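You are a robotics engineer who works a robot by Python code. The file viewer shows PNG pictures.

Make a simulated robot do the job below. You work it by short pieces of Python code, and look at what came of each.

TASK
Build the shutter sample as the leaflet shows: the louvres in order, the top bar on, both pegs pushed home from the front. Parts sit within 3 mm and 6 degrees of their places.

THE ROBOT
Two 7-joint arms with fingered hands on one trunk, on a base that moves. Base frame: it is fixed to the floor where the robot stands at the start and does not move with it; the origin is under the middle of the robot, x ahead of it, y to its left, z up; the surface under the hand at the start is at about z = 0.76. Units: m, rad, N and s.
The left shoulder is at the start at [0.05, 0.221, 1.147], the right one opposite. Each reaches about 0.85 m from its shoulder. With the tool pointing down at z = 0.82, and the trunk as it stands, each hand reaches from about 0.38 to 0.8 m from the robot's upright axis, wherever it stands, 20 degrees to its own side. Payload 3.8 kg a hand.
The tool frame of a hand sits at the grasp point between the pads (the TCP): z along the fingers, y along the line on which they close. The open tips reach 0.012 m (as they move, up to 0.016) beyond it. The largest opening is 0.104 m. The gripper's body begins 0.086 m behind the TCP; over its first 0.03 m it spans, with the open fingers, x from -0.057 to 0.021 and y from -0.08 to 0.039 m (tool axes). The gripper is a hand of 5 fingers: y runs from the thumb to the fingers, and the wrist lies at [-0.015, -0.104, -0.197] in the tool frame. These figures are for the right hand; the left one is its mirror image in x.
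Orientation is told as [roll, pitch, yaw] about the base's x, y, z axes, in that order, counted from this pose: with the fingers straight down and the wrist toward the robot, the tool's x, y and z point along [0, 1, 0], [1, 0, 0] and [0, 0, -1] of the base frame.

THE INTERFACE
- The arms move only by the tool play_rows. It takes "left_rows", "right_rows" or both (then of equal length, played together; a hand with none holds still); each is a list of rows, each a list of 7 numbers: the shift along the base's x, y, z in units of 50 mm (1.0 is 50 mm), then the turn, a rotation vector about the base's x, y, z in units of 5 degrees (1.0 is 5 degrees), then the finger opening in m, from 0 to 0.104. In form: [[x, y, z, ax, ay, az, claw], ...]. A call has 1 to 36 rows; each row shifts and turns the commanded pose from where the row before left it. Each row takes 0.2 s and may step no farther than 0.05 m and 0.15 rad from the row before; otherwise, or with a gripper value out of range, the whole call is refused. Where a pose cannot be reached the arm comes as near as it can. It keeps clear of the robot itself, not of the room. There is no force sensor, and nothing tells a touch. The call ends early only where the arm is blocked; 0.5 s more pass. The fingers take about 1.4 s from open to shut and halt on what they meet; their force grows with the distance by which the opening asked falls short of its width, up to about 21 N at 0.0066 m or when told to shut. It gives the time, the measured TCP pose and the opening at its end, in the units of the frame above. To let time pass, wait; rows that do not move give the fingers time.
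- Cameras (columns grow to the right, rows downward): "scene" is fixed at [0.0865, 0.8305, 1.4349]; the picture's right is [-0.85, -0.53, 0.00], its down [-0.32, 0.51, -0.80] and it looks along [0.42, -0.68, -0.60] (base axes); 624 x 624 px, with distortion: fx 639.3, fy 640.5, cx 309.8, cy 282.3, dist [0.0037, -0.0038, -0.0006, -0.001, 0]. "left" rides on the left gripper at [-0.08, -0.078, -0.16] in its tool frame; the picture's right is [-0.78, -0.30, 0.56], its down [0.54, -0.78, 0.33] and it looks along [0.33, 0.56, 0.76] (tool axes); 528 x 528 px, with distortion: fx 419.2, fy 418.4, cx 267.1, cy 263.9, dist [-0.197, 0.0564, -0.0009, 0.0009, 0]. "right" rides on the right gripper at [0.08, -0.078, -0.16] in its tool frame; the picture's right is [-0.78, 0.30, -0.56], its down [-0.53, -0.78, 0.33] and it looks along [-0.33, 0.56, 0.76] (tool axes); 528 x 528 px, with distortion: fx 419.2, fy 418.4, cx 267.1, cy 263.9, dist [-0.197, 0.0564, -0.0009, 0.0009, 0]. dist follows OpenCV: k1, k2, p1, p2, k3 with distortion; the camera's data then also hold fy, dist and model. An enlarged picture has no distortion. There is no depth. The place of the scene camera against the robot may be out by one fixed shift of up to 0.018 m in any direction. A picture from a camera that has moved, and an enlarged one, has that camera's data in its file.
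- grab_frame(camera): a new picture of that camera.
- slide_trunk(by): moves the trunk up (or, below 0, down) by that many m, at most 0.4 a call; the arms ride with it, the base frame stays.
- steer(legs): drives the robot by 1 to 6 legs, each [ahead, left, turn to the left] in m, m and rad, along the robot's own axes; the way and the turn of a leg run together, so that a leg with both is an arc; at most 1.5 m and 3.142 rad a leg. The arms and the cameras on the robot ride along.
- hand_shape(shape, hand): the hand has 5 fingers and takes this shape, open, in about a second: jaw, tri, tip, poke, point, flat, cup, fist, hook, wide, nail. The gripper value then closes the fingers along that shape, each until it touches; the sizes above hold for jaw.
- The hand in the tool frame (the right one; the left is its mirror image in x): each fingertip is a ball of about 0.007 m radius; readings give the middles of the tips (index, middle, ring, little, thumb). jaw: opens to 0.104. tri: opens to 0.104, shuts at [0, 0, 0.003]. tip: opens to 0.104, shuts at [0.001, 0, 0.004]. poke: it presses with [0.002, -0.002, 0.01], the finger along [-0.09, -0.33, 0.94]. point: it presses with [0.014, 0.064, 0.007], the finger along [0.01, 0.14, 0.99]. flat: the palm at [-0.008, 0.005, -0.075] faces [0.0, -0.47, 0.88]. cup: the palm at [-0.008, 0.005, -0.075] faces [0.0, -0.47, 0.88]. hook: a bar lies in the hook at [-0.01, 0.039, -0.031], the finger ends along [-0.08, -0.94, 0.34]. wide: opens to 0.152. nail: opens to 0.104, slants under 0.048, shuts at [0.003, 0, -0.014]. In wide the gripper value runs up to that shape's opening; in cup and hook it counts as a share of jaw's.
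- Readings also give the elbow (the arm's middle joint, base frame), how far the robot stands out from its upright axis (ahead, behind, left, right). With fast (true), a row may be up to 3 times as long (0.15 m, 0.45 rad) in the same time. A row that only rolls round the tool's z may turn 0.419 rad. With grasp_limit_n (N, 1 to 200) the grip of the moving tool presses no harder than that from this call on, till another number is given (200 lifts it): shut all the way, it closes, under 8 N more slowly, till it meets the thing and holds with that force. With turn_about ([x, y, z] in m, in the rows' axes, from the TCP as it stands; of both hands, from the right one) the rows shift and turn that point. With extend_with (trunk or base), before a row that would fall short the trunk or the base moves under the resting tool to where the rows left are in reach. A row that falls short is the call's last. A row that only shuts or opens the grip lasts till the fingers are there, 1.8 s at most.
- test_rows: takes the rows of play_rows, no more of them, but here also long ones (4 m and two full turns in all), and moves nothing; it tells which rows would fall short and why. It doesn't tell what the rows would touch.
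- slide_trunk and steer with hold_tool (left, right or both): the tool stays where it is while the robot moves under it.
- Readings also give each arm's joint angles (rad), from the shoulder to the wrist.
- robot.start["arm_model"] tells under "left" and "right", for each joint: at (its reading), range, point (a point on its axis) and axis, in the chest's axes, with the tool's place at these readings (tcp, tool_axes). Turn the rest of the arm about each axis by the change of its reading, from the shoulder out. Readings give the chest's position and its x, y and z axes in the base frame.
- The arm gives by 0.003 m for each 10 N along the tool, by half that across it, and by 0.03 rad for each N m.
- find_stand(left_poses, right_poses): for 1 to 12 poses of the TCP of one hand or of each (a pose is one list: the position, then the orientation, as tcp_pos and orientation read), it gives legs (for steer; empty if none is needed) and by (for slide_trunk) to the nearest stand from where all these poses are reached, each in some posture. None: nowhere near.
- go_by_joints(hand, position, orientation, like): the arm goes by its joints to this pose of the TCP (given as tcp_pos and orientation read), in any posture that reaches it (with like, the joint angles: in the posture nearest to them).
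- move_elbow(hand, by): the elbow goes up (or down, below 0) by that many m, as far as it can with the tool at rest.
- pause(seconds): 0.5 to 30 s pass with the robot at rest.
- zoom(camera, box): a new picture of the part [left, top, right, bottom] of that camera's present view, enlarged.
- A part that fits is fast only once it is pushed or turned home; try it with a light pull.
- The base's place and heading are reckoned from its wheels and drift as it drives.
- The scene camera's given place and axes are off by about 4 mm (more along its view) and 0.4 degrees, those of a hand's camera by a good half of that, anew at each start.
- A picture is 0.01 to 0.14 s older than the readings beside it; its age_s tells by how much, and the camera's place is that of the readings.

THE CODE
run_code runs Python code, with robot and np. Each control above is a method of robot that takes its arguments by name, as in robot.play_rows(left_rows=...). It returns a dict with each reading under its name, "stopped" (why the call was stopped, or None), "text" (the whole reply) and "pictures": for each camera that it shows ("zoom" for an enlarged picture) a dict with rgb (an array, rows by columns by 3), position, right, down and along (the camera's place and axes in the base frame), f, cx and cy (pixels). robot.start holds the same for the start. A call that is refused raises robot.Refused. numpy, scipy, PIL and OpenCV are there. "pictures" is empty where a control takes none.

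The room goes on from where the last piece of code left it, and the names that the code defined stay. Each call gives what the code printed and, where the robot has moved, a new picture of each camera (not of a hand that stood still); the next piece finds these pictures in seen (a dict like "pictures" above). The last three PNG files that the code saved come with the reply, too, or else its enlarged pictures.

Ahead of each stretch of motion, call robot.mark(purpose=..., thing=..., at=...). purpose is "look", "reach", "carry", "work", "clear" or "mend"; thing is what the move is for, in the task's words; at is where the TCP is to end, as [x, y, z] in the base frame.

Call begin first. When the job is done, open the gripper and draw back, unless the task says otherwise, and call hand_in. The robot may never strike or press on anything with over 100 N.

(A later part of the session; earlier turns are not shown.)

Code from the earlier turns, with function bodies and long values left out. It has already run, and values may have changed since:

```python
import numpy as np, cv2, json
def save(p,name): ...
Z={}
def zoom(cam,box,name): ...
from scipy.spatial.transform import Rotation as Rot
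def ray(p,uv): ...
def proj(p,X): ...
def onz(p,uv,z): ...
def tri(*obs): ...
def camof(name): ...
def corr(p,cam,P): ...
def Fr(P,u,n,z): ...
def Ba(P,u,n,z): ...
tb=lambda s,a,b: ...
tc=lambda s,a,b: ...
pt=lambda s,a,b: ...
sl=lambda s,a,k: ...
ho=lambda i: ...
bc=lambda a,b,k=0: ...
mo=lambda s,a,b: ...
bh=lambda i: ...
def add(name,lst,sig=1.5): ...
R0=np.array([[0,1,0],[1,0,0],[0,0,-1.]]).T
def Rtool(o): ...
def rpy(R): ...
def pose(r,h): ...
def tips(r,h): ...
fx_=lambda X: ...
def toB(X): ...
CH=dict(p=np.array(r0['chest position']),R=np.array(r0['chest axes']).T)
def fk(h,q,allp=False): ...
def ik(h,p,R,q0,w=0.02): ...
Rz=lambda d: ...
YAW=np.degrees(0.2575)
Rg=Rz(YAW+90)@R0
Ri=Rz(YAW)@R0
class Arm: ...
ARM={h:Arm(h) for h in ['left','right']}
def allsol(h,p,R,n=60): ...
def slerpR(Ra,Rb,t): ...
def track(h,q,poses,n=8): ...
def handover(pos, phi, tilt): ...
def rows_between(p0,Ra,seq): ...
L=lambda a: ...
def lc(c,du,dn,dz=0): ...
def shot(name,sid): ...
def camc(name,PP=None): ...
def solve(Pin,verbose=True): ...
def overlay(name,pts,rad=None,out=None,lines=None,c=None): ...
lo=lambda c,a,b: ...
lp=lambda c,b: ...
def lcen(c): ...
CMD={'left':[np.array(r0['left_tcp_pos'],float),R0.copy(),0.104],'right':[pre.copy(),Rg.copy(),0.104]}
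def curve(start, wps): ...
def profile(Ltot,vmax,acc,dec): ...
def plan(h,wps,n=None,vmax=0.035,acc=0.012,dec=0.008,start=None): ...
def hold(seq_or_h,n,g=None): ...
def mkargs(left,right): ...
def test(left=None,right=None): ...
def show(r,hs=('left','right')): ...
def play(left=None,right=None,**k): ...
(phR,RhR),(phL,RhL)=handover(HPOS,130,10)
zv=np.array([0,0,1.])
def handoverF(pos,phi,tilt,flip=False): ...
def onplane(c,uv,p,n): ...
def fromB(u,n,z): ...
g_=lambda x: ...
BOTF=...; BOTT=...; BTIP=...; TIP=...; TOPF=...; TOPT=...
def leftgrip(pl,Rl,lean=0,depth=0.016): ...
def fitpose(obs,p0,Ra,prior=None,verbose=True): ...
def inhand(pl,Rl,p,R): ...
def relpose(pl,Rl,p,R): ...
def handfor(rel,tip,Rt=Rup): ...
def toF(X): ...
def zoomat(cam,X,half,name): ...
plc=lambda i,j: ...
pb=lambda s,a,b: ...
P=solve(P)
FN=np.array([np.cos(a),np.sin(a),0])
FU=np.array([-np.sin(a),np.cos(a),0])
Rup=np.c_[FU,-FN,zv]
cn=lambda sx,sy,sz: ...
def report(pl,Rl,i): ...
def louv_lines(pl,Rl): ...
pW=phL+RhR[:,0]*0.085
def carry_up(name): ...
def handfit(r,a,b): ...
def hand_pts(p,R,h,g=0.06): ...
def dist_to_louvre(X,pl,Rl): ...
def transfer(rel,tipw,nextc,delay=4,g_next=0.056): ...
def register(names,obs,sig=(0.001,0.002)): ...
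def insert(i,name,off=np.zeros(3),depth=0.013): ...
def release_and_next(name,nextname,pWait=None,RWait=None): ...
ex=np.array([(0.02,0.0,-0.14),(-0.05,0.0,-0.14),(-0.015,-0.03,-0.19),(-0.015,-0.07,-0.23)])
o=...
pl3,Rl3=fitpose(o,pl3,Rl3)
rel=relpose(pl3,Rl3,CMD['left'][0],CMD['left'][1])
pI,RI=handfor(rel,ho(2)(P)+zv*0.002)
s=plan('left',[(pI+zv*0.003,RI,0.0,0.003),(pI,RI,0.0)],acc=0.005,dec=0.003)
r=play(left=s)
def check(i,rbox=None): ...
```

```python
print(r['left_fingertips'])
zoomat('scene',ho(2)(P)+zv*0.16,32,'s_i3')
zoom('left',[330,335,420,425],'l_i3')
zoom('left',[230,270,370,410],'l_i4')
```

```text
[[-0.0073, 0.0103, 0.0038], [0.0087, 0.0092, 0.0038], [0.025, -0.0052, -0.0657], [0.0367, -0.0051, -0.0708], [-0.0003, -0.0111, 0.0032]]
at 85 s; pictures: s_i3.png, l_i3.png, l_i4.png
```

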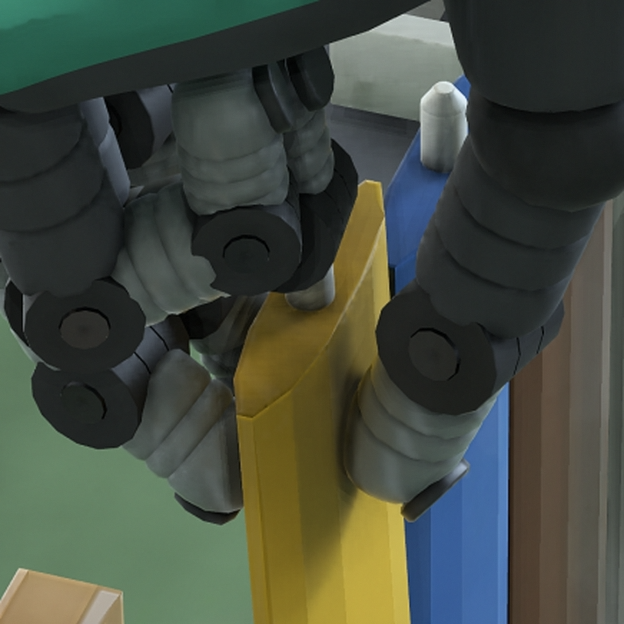

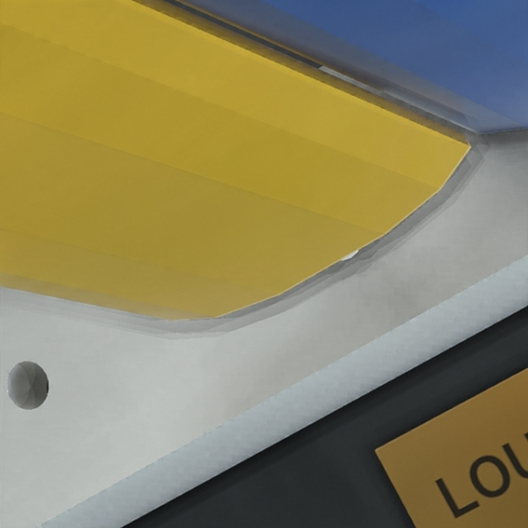

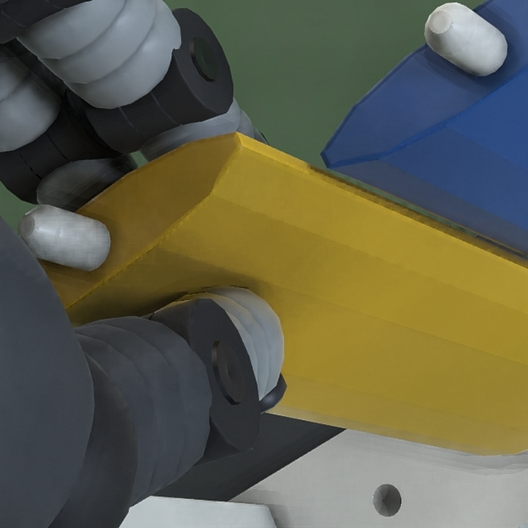

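```python
register(['l_i3','l_i4'],[('l_i3',ho(3),(28,385)),('l_i3',plc(1,1),(375,450)),('l_i4',ho(3),(387,500))])
o=[('s_i',cn(1,-1,-1),(287,428)),('s_i',cn(1,1,-1),(303,431)),('s_i3',cn(1,-1,1),(236,413)),('s_i3',cn(1,1,1),(254,417)),('s_i3',cn(-1,-1,1),(364,180)),('s_i3',cn(-1,1,1),(381,183)),
('l_i3',cn(-1,1,-1),(471,147)),('l_i3',(0.0165,0.0037,-0.074),(219,317)),('l_i3',(-0.008,0.005,-0.074),(387,236)),('l_i3',(-0.0165,0.0037,-0.074),(440,190)),('l_i3',(cn(1,1,1),cn(1,1,-1)),(20,290)),
('l_i4',TIP,(29,226)),('l_i4',cn(-1,1,1),(243,146)),('l_i4',cn(-1,-1,1),(236,132)),('r_i',BTIP,(200,272)),('r_i',cn(-1,-1,-1),(266,285))]
pl3,Rl3=fitpose(o,ho(2)(P)+zv*0.09,Rup); report(pl3,Rl3,2)
for n in ['l_i3','r_i','s_i']: overlay(n,[ho(i)(P) for i in range(4)],lines=louv_lines(pl3,Rl3))
inhand(pl3,Rl3,*CMD['left'][:2])
print('tips in louvre',((tips(r,'left')-pl3)@Rl3*1000).round(1))
```

```text
register [-0.7 -0.2 -0.   0.3 -0.8  0.5] res [-0.4 -0.2  0.2  0.2  0.1 -0. ]
res [ 0.8  0.9  0.5  1.6  1.3  3.   0.9  2.4  3.8  0.3  3.6  0.3  1.8 -0.3 -0.2 -1.8 -1.8 -2.4 -1.6  1.2  0.3 -6.9 -3.7  1.3 -1.8  1.3 -3.9 -3.9  1.1  2.5 -2.5]
tip-hole (u,n,z) [-3.4 -5.1  2.7] top-hole [  0.6   1.1 174.5] rot about (u,n,z) [ 2.05 -1.37 -0.75]
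top [  0.7  -1.2 -19.8] pin tip [ -7.8  -3.3 139.9] rot(tool axes) [ 0.8 -3.  -2.3]
tips in louvre [[ -7.  -11.   51.1]
 [  9.  -10.5  51.9]
 [ 22.2   4.5 121.9]
 [ 33.6   4.1 127.6]
 [  0.8  10.1  51.7]]
at 85 s; pictures: l_i3_o.png, r_i_o.png, s_i_o.png
```

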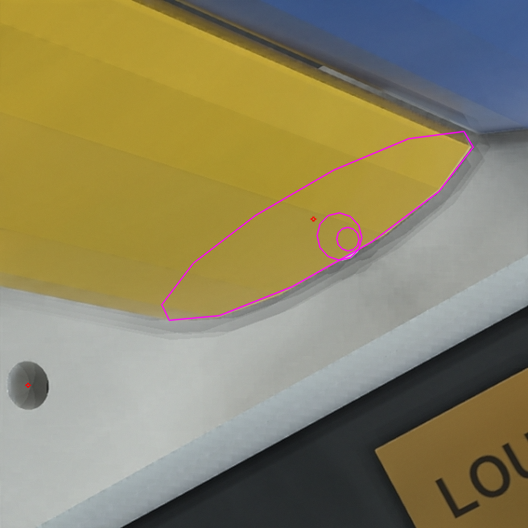

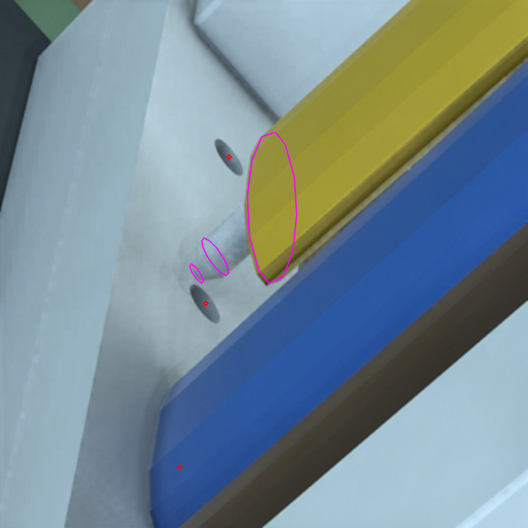

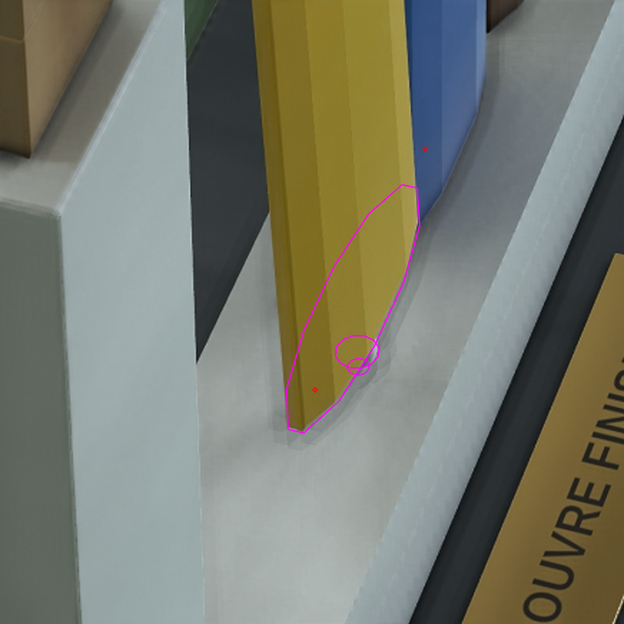

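```python
rel=relpose(pl3,Rl3,CMD['left'][0],CMD['left'][1])
pI,RI=handfor(rel,ho(2)(P)+zv*0.002+FU*0.0002)
pv,Rv=handfor(rel,ho(2)(P)+zv*0.003+FU*0.001-FN*0.0035,slerpR(Rl3,Rup,0.6))
robot.mark(purpose='carry',thing='yellow louvre',at=L(pI))
s=[(pv*0.5+0.5*CMD['left'][0],slerpR(CMD['left'][1],Rv,0.5),0.0),(pv,Rv,0.0),(pv*0.4+0.6*pI,slerpR(Rv,RI,0.6),0.0),(pI,RI,0.0)]
r=play(left=s); print(r['left_fingertips'])
zoom('left',[330,335,420,425],'l_i3')
zoomat('scene',ho(2)(P)+zv*0.015,32,'s_i'); zoom('right',[395,10,445,60],'r_i')
pp,Rp=CMD['left'][0]+CMD['left'][1]@rel[0],CMD['left'][1]@rel[1]
for n in ['s_i','r_i']: overlay(n,[ho(i)(P) for i in range(4)],lines=louv_lines(pp,Rp))
save(Z['l_i3'],'l_i3.png')
```

```text
t 86.4 stopped None
left [0.4221 0.3485 0.9535] err mm [0.9 1.2 2.5] deg [ 0.04 -0.02  0.3 ] open 0.0055 q [0.511, 1.88, -0.45, 2.384, 1.087, -1.005, 1.138]
[[-0.0073, 0.0103, 0.0038], [0.0087, 0.0092, 0.0038], [0.025, -0.0052, -0.0657], [0.0367, -0.0051, -0.0708], [-0.0003, -0.0111, 0.0032]]
at 86 s; pictures: scene, s_i_o.png, r_i_o.png, l_i3.png
```

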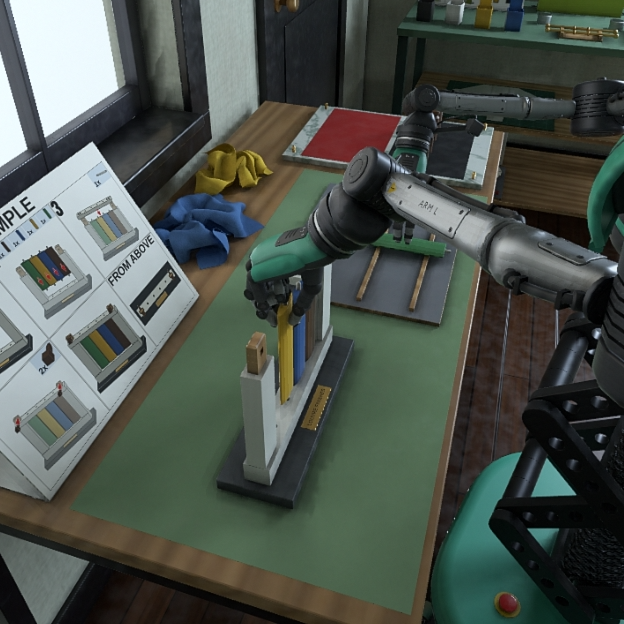

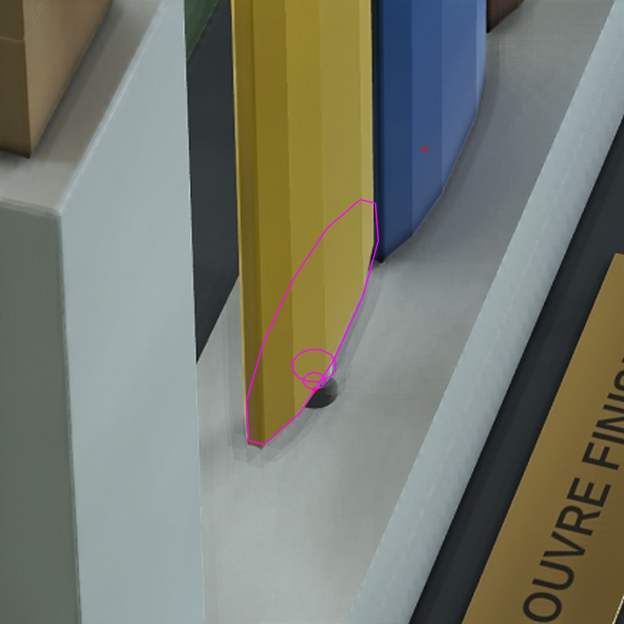

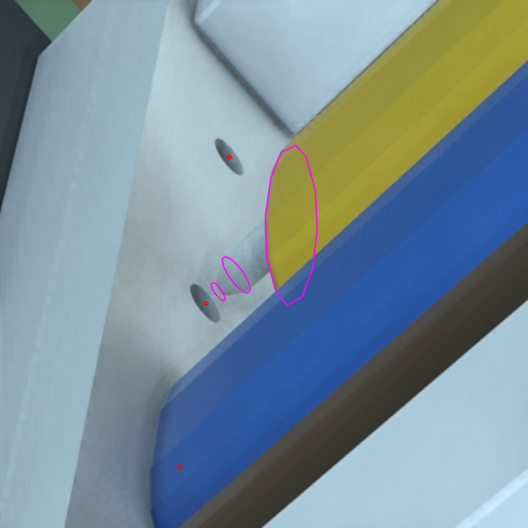

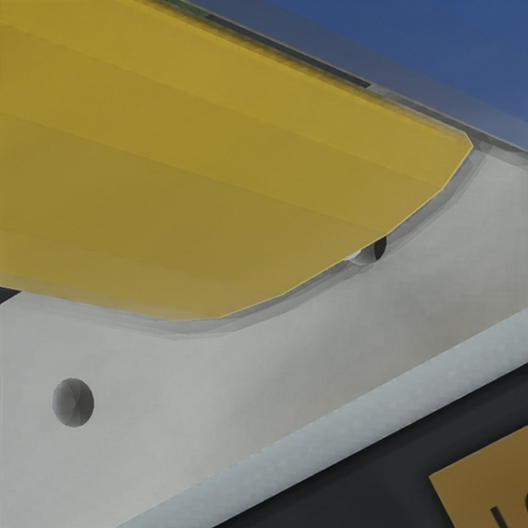

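```python
r=insert(2,'yellow',off=-FU*0.0007)
```

```text
t 87.8 stopped None
left [0.4219 0.3467 0.9383] err mm [0.5 0.3 2.3] deg [0.01 0.09 0.19] open 0.0055 q [0.487, 1.855, -0.469, 2.386, 1.026, -1.0, 1.168]
[[-0.0073, 0.0103, 0.0038], [0.0087, 0.0092, 0.0038], [0.025, -0.0052, -0.0657], [0.0367, -0.0051, -0.0708], [-0.0003, -0.0111, 0.0032]]
at 88 s; pictures: scene, left, s_i_o.png, s_i2_o.png, r_i_o.png
```

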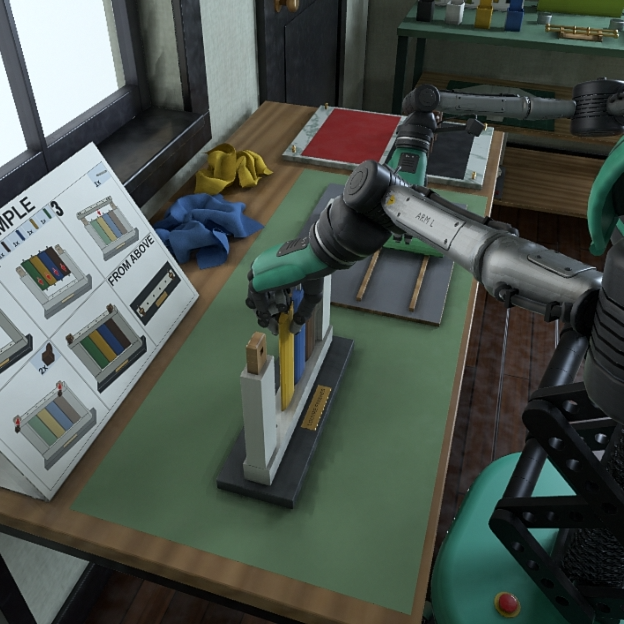

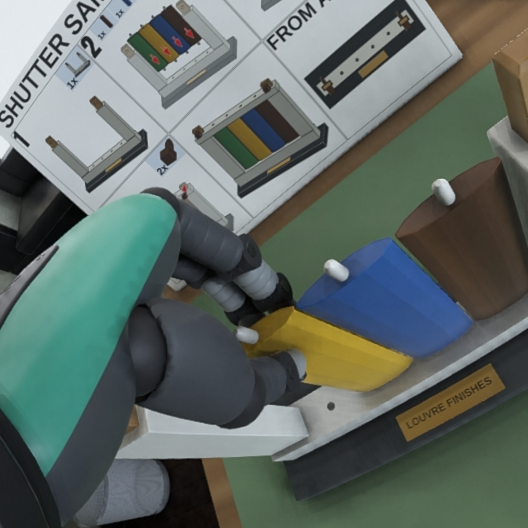

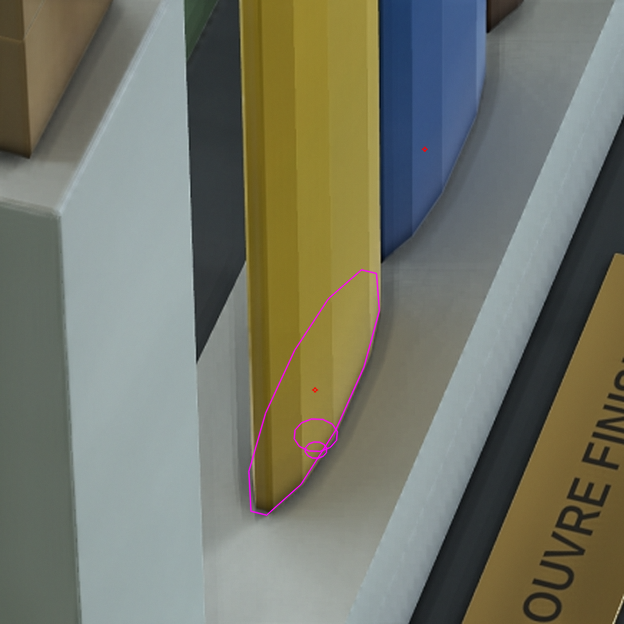

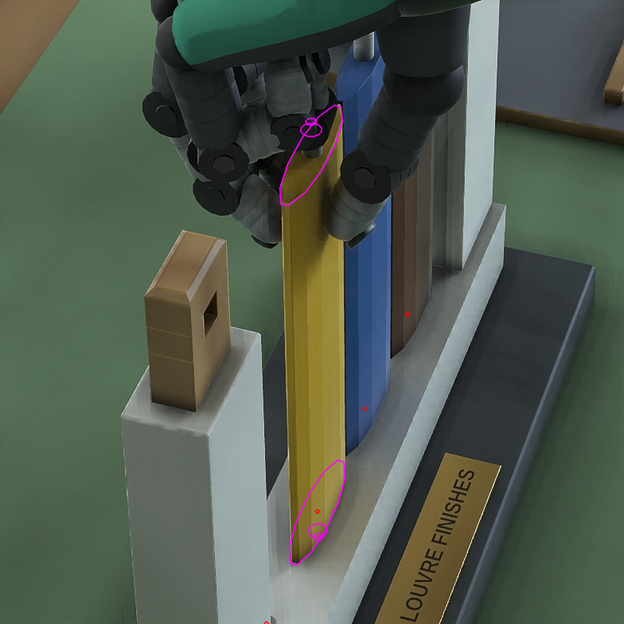

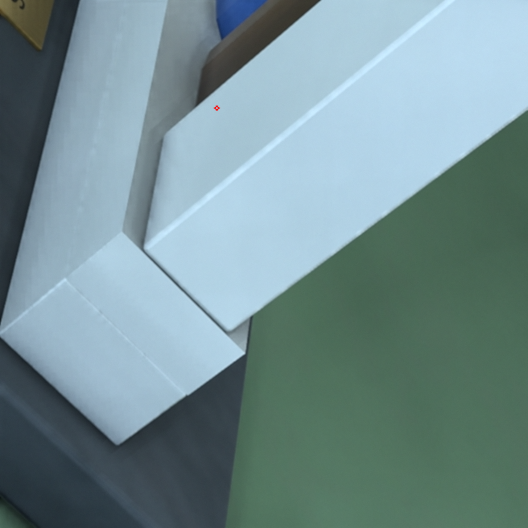

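```python
CH['p']=np.array(r['chest position']);CH['R']=np.array(r['chest axes']).T; print(CH['p'])
ql=np.array(r['left_joint angles']);qr=np.array(r['right_joint angles'])
Ry=lambda d:Rot.from_euler('y',d,degrees=True).as_matrix()
Rx=lambda d:Rot.from_euler('x',d,degrees=True).as_matrix()
def rep(nm,h,q,poses):
    Q,e=track(h,q,poses); print(nm,h,Q[-1].round(2),'margin',round(min(ARM[h].margin(q) for q in Q),2),'err',round(e,3),'elbow',ARM[h].fk(Q[-1])[2][3].round(2)); return Q[-1]
bar=Ba(P,0,0,-0.005); top=Fr(P,0,0,0.149+0.012)
rep('green hand','left',ql,[(pW,RhL@Ry(22)),(phL,RhL@Ry(22)),(ho(3)(P)+zv*0.14,Ri@Ry(22))])
q=rep('bar pick','left',ql,[(top+zv*0.09,Ri),(bar+zv*0.15,Ri),(bar,Ri)])
rep('bar place','left',q,[(bar+zv*0.15,Ri),(top+zv*0.07,Ri),(top,Ri)])
q=rep('bar pick','right',qr,[(bar+zv*0.1,Ri),(bar,Ri)])
rep('bar place','right',q,[(bar+zv*0.15,Ri),(top+zv*0.07,Ri),(top,Ri)])
pegA=np.array([0.5465,-0.131,0.781]); pegB=np.array([0.525,-0.255,0.781])
sR=Fr(P,-0.1176,-0.014,0.1765); sL=Fr(P,0.1176,-0.014,0.1765)
q=rep('pegA','right',qr,[(pegA,Ri)])
rep('pegA in R','right',q,[(sR-FN*0.05,Rg),(sR,Rg)])
q=rep('pegB','right',qr,[(pegB,Rg)])
for t in [0,15,25,35]: rep('pegB in L tilt %d'%t,'right',q,[(sL-FN*0.05,Rg@Rx(-t)),(sL,Rg@Rx(-t))])
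Rm=Rz(YAW-90)@R0
q=rep('pegB','left',ql,[(pW,Rm),(pegB+zv*0.1,Rm),(pegB,Rm)])
rep('pegB in L','left',q,[(pW,Rm),(sL-FN*0.05,Rm),(sL,Rm)])
q=rep('pegA','left',ql,[(pW,Rm),(pegA+zv*0.1,Rz(-90)@Rm),(pegA,Rz(-90)@Rm)])
```

```text
[0.0113 0.0003 1.1505]
green hand left [ 0.65  1.67 -0.56  2.39  0.85 -1.44  0.98] margin 0.06 err 0.0 elbow [0.07 0.51 1.17]
bar pick left [-1.13  2.5   0.94  1.92  0.87 -0.87  1.86] margin 0.02 err 0.163 elbow [0.29 0.38 1.2 ]
bar place left [-0.68  1.5   0.91  2.39  1.05 -1.33  1.06] margin 0.02 err 0.109 elbow [0.06 0.51 1.13]
bar pick right [ 1.03  0.4  -1.08  1.46  0.54 -1.13  0.69] margin 0.61 err 0.0 elbow [ 0.28 -0.31  0.98]
bar place right [ 1.7  -0.37 -1.48  1.14  0.9  -1.5   1.42] margin 0.03 err 0.08 elbow [ 0.31 -0.09  1.14]
pegA right [ 0.78  0.71 -0.9   1.79  0.56 -1.12  0.62] margin 0.61 err 0.0 elbow [ 0.21 -0.39  0.97]
pegA in R right [ 1.44 -0.1  -1.09  1.2   1.5  -1.41 -0.64] margin 0.3 err 0.0 elbow [ 0.33 -0.17  1.08]
pegB right [ 1.03  0.74 -0.9   1.12  1.71 -1.54 -1.63] margin 0.47 err 0.0 elbow [ 0.24 -0.4   1.01]
pegB in L tilt 0 right [ 1.72 -0.38 -1.46  0.87  1.68 -0.92 -0.36] margin 0.02 err 0.151 elbow [ 0.31 -0.09  1.15]
pegB in L tilt 15 right [ 1.64 -0.33 -1.48  0.94  1.81 -0.72 -0.51] margin 0.08 err 0.116 elbow [ 0.32 -0.1   1.13]
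pegB in L tilt 25 right [ 1.7  -0.26 -1.68  1.04  2.23 -0.47 -0.74] margin 0.15 err 0.103 elbow [ 0.33 -0.12  1.14]
pegB in L tilt 35 right [ 1.6  -0.37 -1.63  0.88  2.58 -0.53 -1.2 ] margin 0.03 err 0.034 elbow [ 0.31 -0.09  1.11]
pegB left [ 1.34 -0.38 -1.49  0.51  1.55 -0.8  -0.57] margin 0.02 err 0.001 elbow [0.29 0.09 1.05]
pegB in L left [ 1.46  1.7  -1.24  1.71  2.24 -1.47 -1.31] margin 0.02 err 0.0 elbow [0.04 0.51 1.16]
pegA left [ 1.43 -0.33 -1.4   0.27  1.75 -1.61 -2.03] margin 0.07 err 0.106 elbow [0.31 0.1  1.07]
at 88 s; pictures: none, as the robot has not moved
```

```python
for lean in [0,-15,-25,-35]:
    Rb=Ri@Ry(lean)
    for nm,p in [('pick',bar),('above',bar+zv*0.12),('mid',(bar+top)/2+zv*0.16),('over',top+zv*0.06),('place',top)]:
        s=allsol('left',p,Rb,12); s=[q for q in s if q[5]<0.3]
        print('left',lean,nm,(s[0].round(2),round(ARM['left'].margin(s[0]),2)) if s else None)
for lean in [-15,-25,-35]:
    Rb=Ri@Ry(-lean)
    for nm,p in [('pick',bar),('over',top+zv*0.06),('place',top)]:
        s=allsol('right',p,Rb,12); s=[q for q in s if q[5]<0.3]
        print('right',-lean,nm,(s[0].round(2),round(ARM['right'].margin(s[0]),2)) if s else None)
```

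```text
left 0 pick (array([ 1.73,  0.03, -2.11,  1.21,  1.06, -1.07,  1.74]), np.float64(0.43))
left 0 above (array([ 1.55,  0.17, -1.47,  1.34,  0.76, -1.51,  1.43]), np.float64(0.5))
left 0 mid (array([ 2.49,  0.74, -2.15,  2.02,  1.4 , -1.24,  1.5 ]), np.float64(0.42))
left 0 over (array([ 0.35,  2.29, -0.15,  2.35,  1.55, -0.79,  1.14]), np.float64(0.17))
left 0 place (array([ 1.95,  1.63, -1.72,  2.39,  1.06, -1.3 ,  1.07]), np.float64(0.13))
left -15 pick (array([ 0.79,  0.07, -0.79,  1.39,  0.06, -1.28,  1.14]), np.float64(0.47))
left -15 above (array([ 1.75,  0.34, -1.75,  1.53,  0.94, -1.15,  1.73]), np.float64(0.74))
left -15 mid (array([-0.29,  2.48,  0.53,  2.11,  1.54, -0.72,  1.63]), np.float64(0.09))
left -15 over None
left -15 place None
left -25 pick (array([ 1.13,  0.38, -1.34,  1.47,  0.42, -1.02,  1.65]), np.float64(0.78))
left -25 above (array([ 1.6 ,  0.45, -1.61,  1.62,  0.79, -1.08,  1.79]), np.float64(0.86))
left -25 mid (array([-0.23,  2.42,  0.42,  2.17,  1.46, -0.53,  1.74]), np.float64(0.14))
left -25 over (array([ 0.06,  0.95,  0.58,  2.31,  1.21, -1.55,  0.79]), np.float64(0.21))
left -25 place None
left -35 pick (array([ 0.91,  0.4 , -1.1 ,  1.51,  0.32, -0.89,  1.58]), np.float64(0.8))
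left -35 above (array([ 1.58,  0.54, -1.64,  1.69,  0.7 , -0.9 ,  1.94]), np.float64(0.82))
left -35 mid (array([-0.34,  2.15,  0.52,  2.2 ,  1.28, -0.55,  1.78]), np.float64(0.31))
left -35 over (array([-0.02,  0.87,  0.67,  2.28,  1.31, -1.46,  0.77]), np.float64(0.23))
left -35 place (array([ 0.24,  2.4 , -0.63,  2.29,  0.97,  0.19,  1.83]), np.float64(0.17))
right 15 pick (array([ 0.66,  0.11, -0.4 ,  1.44,  0.43, -1.2 ,  0.22]), np.float64(0.51))
right 15 over (array([ 2.13, -0.36, -1.73,  1.21,  1.44, -1.06,  1.54]), np.float64(0.04))
right 15 place (array([ 1.81, -0.34, -1.62,  1.24,  1.07, -1.17,  1.55]), np.float64(0.06))
right 25 pick (array([ 1.23,  0.61, -1.4 ,  1.4 ,  1.18, -0.63,  0.69]), np.float64(1.01))
right 25 over (array([ 2.19, -0.27, -1.83,  1.35,  1.46, -0.83,  1.71]), np.float64(0.13))
right 25 place (array([ 1.27, -0.31, -1.19,  1.37,  0.53, -1.35,  1.34]), np.float64(0.09))
right 35 pick (array([ 1.27,  0.63, -1.49,  1.33,  1.57, -0.47,  0.47]), np.float64(1.03))
right 35 over (array([ 1.78, -0.13, -1.53,  1.46,  1.02, -0.98,  1.73]), np.float64(0.27))
right 35 place (array([ 1.64, -0.13, -1.57,  1.46,  0.86, -0.95,  1.76]), np.float64(0.27))
at 88 s; pictures: none, as the robot has not moved
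```

```python
RW2=RhL@Ry(22)
p0,R_=CMD['left'][0],CMD['left'][1]
t1=plan('left',[(p0+zv*0.115,R_,0.04,0.05),(pW,RW2,0.04),(phL,RW2,0.03)],vmax=0.045,acc=0.045,dec=0.045)
v1=Fr(P,-0.13,0.075,0.19); v2=Fr(P,0.072,0.06,0.17); v3=Fr(P,0.072,0.0,0.13)
t2=plan('left',[(v1,slerpR(RW2,Ri@Ry(22),0.65),0.03),(v2,Ri@Ry(22),0.03),(v3,Ri@Ry(22),0.03)],vmax=0.04,acc=0.04,dec=0.04,start=list(t1[-1]))
kw,_=mkargs(t1+t2,None); t=robot.test_rows(**kw); print(len(t1+t2),t['text'][:300])
if t['text'].startswith('every row'):
    r,g=release_and_next('yellow','green',pW,RW2)
```

```text
25 every row is in reach
left fingertips at the last pose, as now bent (base frame): [[0.419, 0.39, 0.934], [0.414, 0.405, 0.94], [0.403, 0.391, 1.01], [0.401, 0.399, 1.021], [0.396, 0.392, 0.938]]
t 93.0 stopped None
left [0.4859 0.0774 1.0815] err mm [ 1.9 -1.6  0.7] deg [0.08 0.14 0.2 ] open 0.0392 q [-0.374, 2.36, 0.813, 2.231, 1.372, -0.641, 0.616]
right [ 0.4632 -0.113   0.784 ] err mm [-0.2  0.3  0. ] deg [-0.06  0.22 -0.48] open 0.0533 q [0.911, 0.702, -0.939, 1.559, 1.595, -1.358, -1.223]
[[ 0.4463 -0.0824  0.7799]
 [ 0.4637 -0.0777  0.7793]
 [ 0.4891 -0.114   0.8389]
 [ 0.5006 -0.1118  0.8451]
 [ 0.4726 -0.1475  0.7809]]
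at 93 s; pictures: scene, right, left, s_i2.png, r4.png
```

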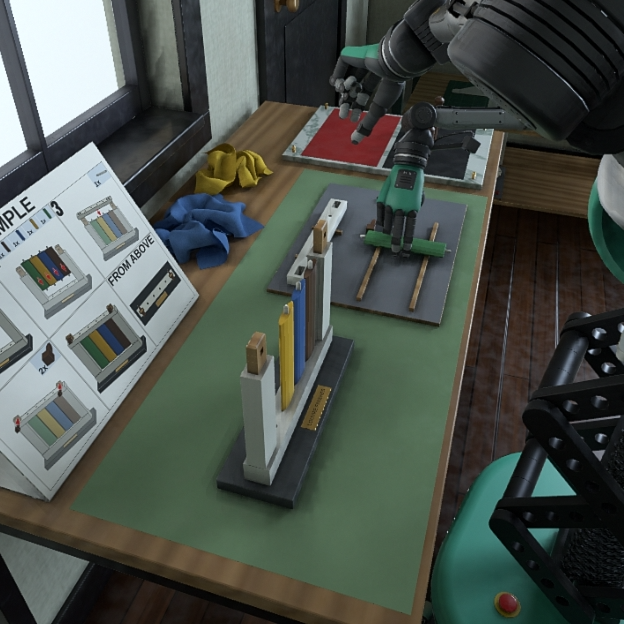

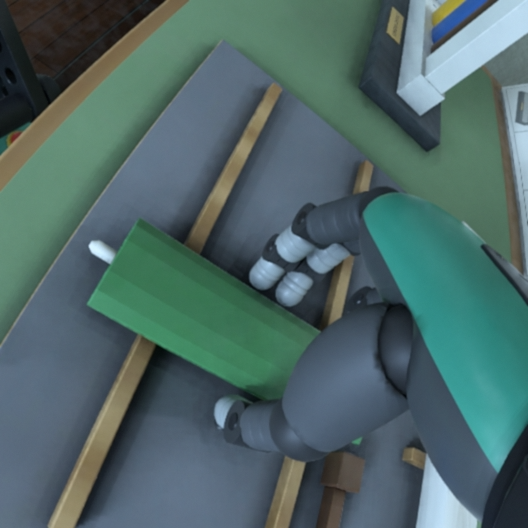

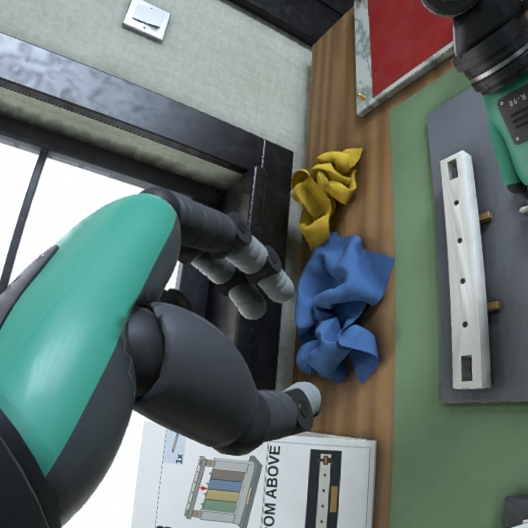

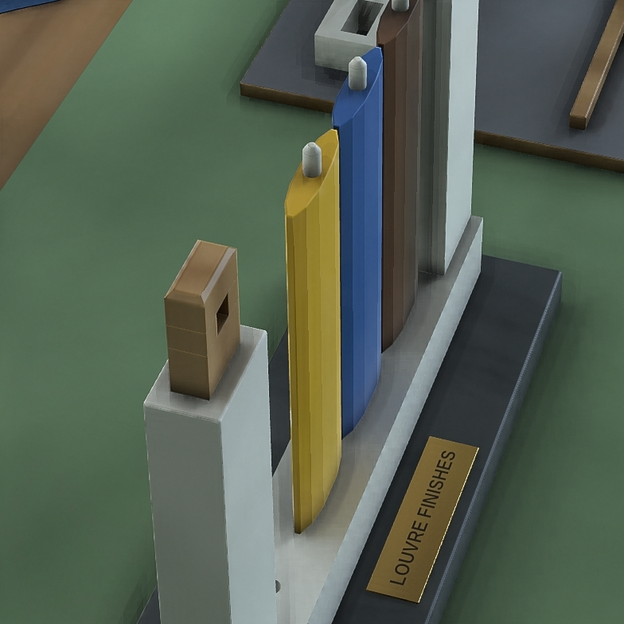

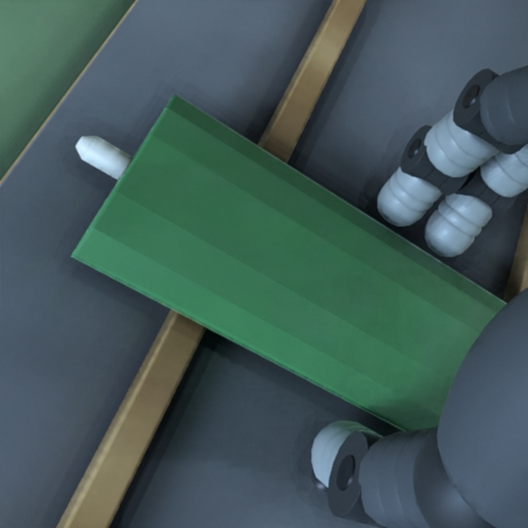

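```python
robot.mark(purpose='reach',thing='green louvre',at=L(g))
r=play(right=hold('right',1,0.030),grasp_limit_n=5)
print(r['right_fingertips'])
zoom('right',[290,430,388,528],'r_pegA0')
zoom('right',[230,250,330,350],'r7')
zoom('scene',[355,180,415,240],'s_pegs0')
p0=CMD['right'][0]+zv*0.018
s=plan('right',[(p0+zv*0.075+(phR-p0)*[0.15,0.15,0],slerpR(Rg,RhR,0.22),0.030,0.08),(phR,RhR,0.030)],vmax=0.03,acc=0.007,dec=0.007,start=[p0,Rg,0.03])
LP=hand_pts(CMD['left'][0],CMD['left'][1],'left',0.04)
cl=[round(1000*np.linalg.norm(np.vstack([hand_pts(p,R,'right'),p+ex@R.T])[:,None]-LP[None],axis=2).min()) for p,R,g in s]; print(cl,LP[-2])
```

```text
t 94.1 stopped None
right [ 0.4626 -0.1146  0.7836] err mm [-0.8 -1.3 -0.4] deg [ 0.05  0.25 -0.48] open 0.0423 q [0.909, 0.705, -0.939, 1.562, 1.595, -1.356, -1.222]
[[0.0094, 0.0298, 0.0045], [-0.0088, 0.0292, 0.0046], [-0.0251, -0.0068, -0.0612], [-0.0356, -0.0078, -0.0663], [0.0001, -0.0284, 0.0029]]
[201, 197, 191, 186, 174, 159, 145, 135, 128, 123, 120, 119, 120, 121, 124, 127, 129, 131, 132, 133] [0.3187 0.0674 1.1839]
at 94 s; pictures: scene, right, r_pegA0.png, r7.png, s_pegs0.png
```

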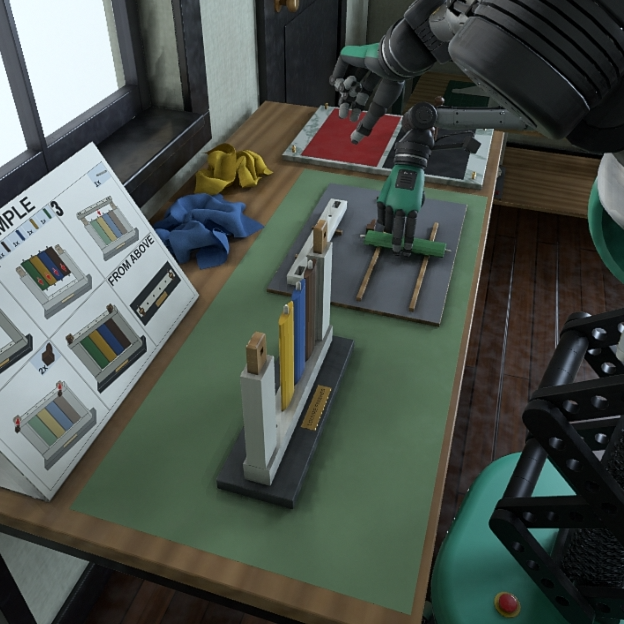

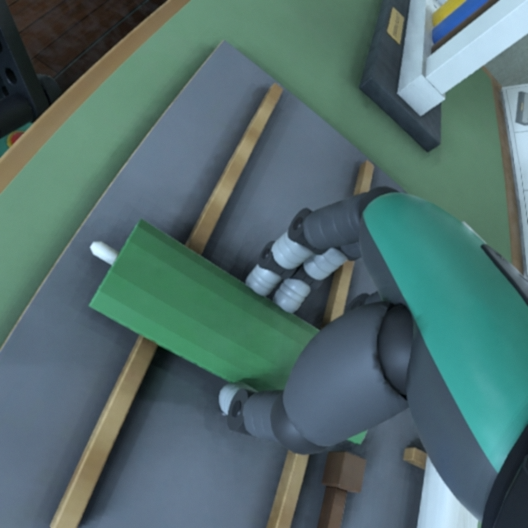

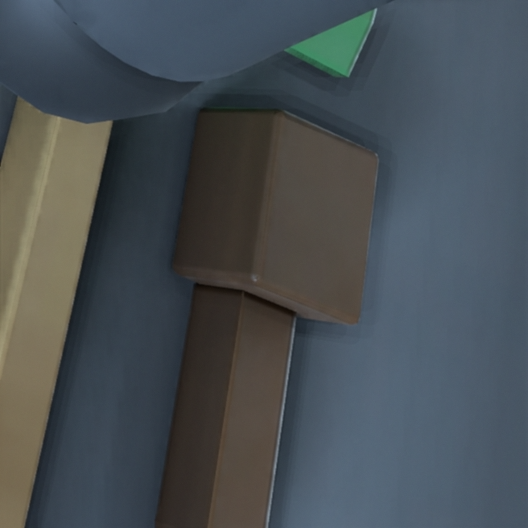

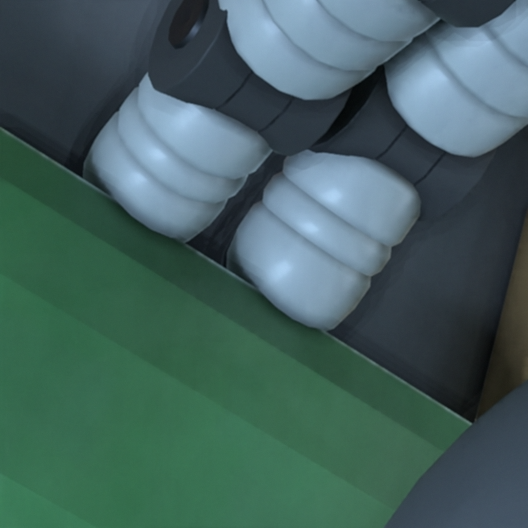

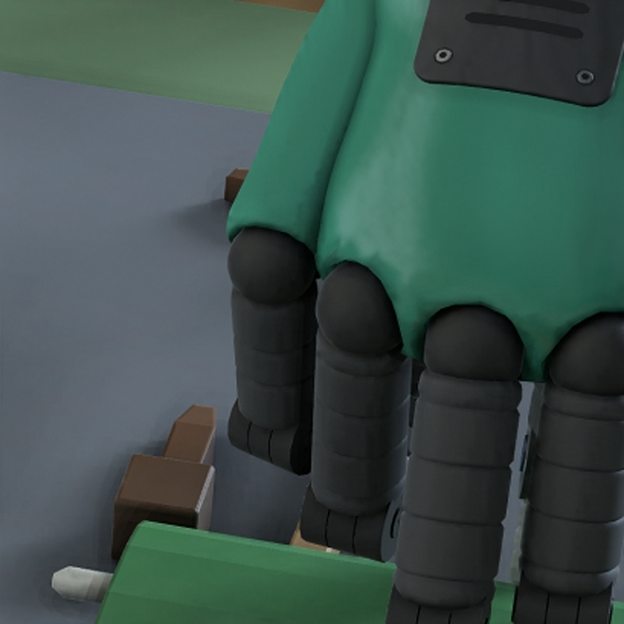

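```python
r=carry_up('green')
zoom('left',[330,230,528,428],'l_h')
zoomat('scene',phR,50,'s_h')
```

```text
t 95.3 stopped None
right [ 0.4637 -0.1147  0.8023] err mm [ 0.3 -1.4  0.3] deg [ 0.05  0.25 -0.48] open 0.0425 q [0.929, 0.714, -0.925, 1.59, 1.607, -1.384, -1.192]
gap 0.0579
lowest tip 0.8040738563431532
t 99.6 stopped None
right [0.4997 0.0589 0.9395] err mm [-0.3 -1.1 -0.5] deg [-0.36  0.22  0.05] open 0.0428 q [0.89, 0.387, -0.787, 1.276, 2.115, -1.091, 0.059]
[[0.0094, 0.0298, 0.0045], [-0.0088, 0.0292, 0.0046], [-0.0246, -0.0047, -0.0641], [-0.0364, -0.0056, -0.0695], [0.0001, -0.0284, 0.0029]]
at 100 s; pictures: scene, right, r_h.png, l_h.png, s_h.png
```

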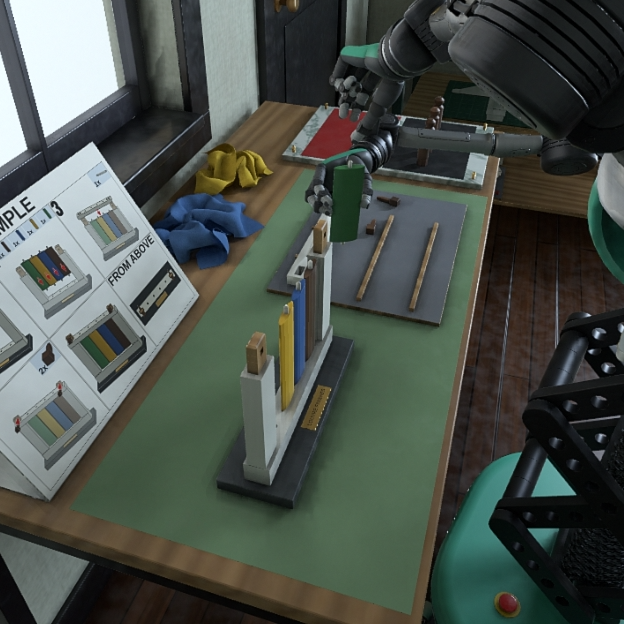

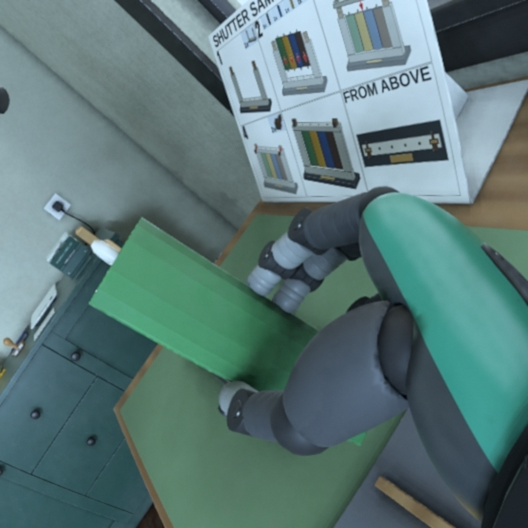

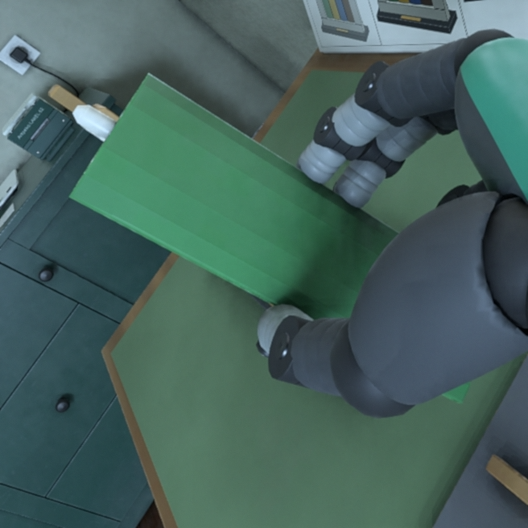

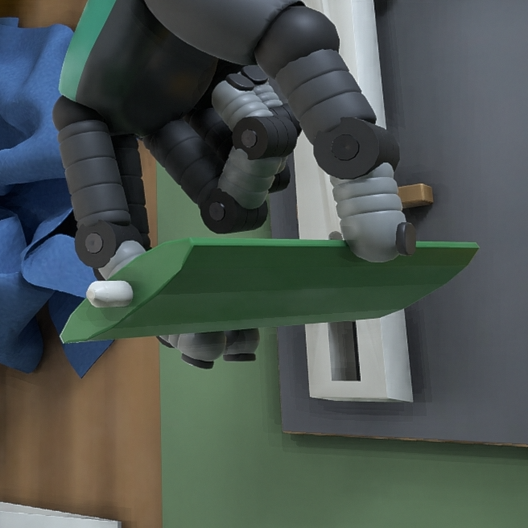

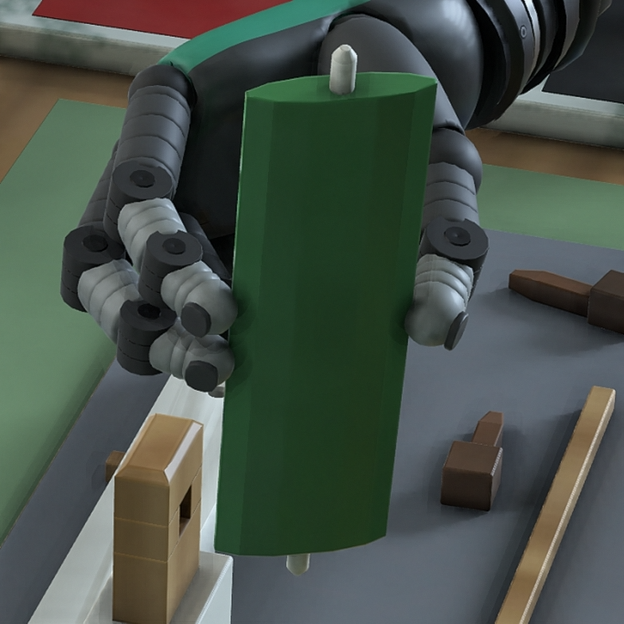

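```python
zoom('scene',[368,183,408,223],'s_pegB'); zoom('scene',[352,208,392,248],'s_pegA')
pR,RR=pose(r,'right'); Rnom=np.c_[RR[:,1],RR[:,2],RR[:,0]]
o=[('r_h',m,uv) for m,uv in zip((TOPF,TOPT,TIP,BOTT),[(149,73),(70,197),(75,113),(461,403)])]+[('l_h',m,uv) for m,uv in zip((TOPF,TOPT,TIP,BOTT),[(61,340),(191,243),(92,294),(480,246)])]+[('s_h',m,uv) for m,uv in zip((TOPF,TOPT,TIP,BOTT,BOTF),[(245,93),(436,81),(345,46),(385,535),(215,550)])]
pl,Rl=fitpose(o,pR,Rnom); print((RR.T@(pl-pR)*1000).round(1),np.degrees(Rot.from_matrix(Rnom.T@Rl).as_rotvec()).round(1))
gL,RgL=leftgrip(pl,Rl,lean=22); gL=gL-Rl[:,0]*0.0013
print(RgL[:,2]@Rl[:,0], np.degrees(Rot.from_matrix(RgL@CMD['left'][1].T).magnitude()))
robot.mark(purpose='carry',thing='green louvre',at=L(gL))
s=plan('left',[(gL+Rl[:,2]*0.04,RgL,0.032,0.02),(gL,RgL,0.022)],dec=0.006)
r=play(left=s+hold(s,1,0.0),grasp_limit_n=3)
print(r['left_fingertips'],r['right_fingertips'],r['right_opening'])
zoomat('scene',phR+zv*0.02,50,'s_h2')
```

```text
res [-2.1  0.8 -2.4 -1.8 -2.7 -5.5 -4.3  0.8 -1.  -3.9  0.2 -2.9 -3.9 -1.7 -4.  -3.   0.4  5.5  1.3  5.2  0.4  5.1  0.9  2.3 -1.1  0.5]
[-1.5  0.3  3.5] [-0.6  0.1  0. ]
0.37460659341591196 0.8937098567196634
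t 103.1 stopped None
left [0.4894 0.0681 0.9962] err mm [-0.9 -1.2  1.8] deg [-0.01 -0.21  0.25] open 0.007 q [-0.616, 2.391, 0.789, 2.269, 0.874, -0.635, 0.983]
[[-0.0092, 0.0103, 0.0041], [0.008, 0.0103, 0.0041], [0.0257, -0.0068, -0.0595], [0.0362, -0.008, -0.0657], [-0.0001, -0.0123, 0.0022]] [[0.0086, 0.0274, 0.0042], [-0.0088, 0.0292, 0.0046], [-0.0246, -0.0047, -0.0641], [-0.0364, -0.0056, -0.0695], [0.0001, -0.0284, 0.0029]] 0.0411
at 103 s; pictures: scene, left, s_pegB.png, s_pegA.png, s_h2.png
```

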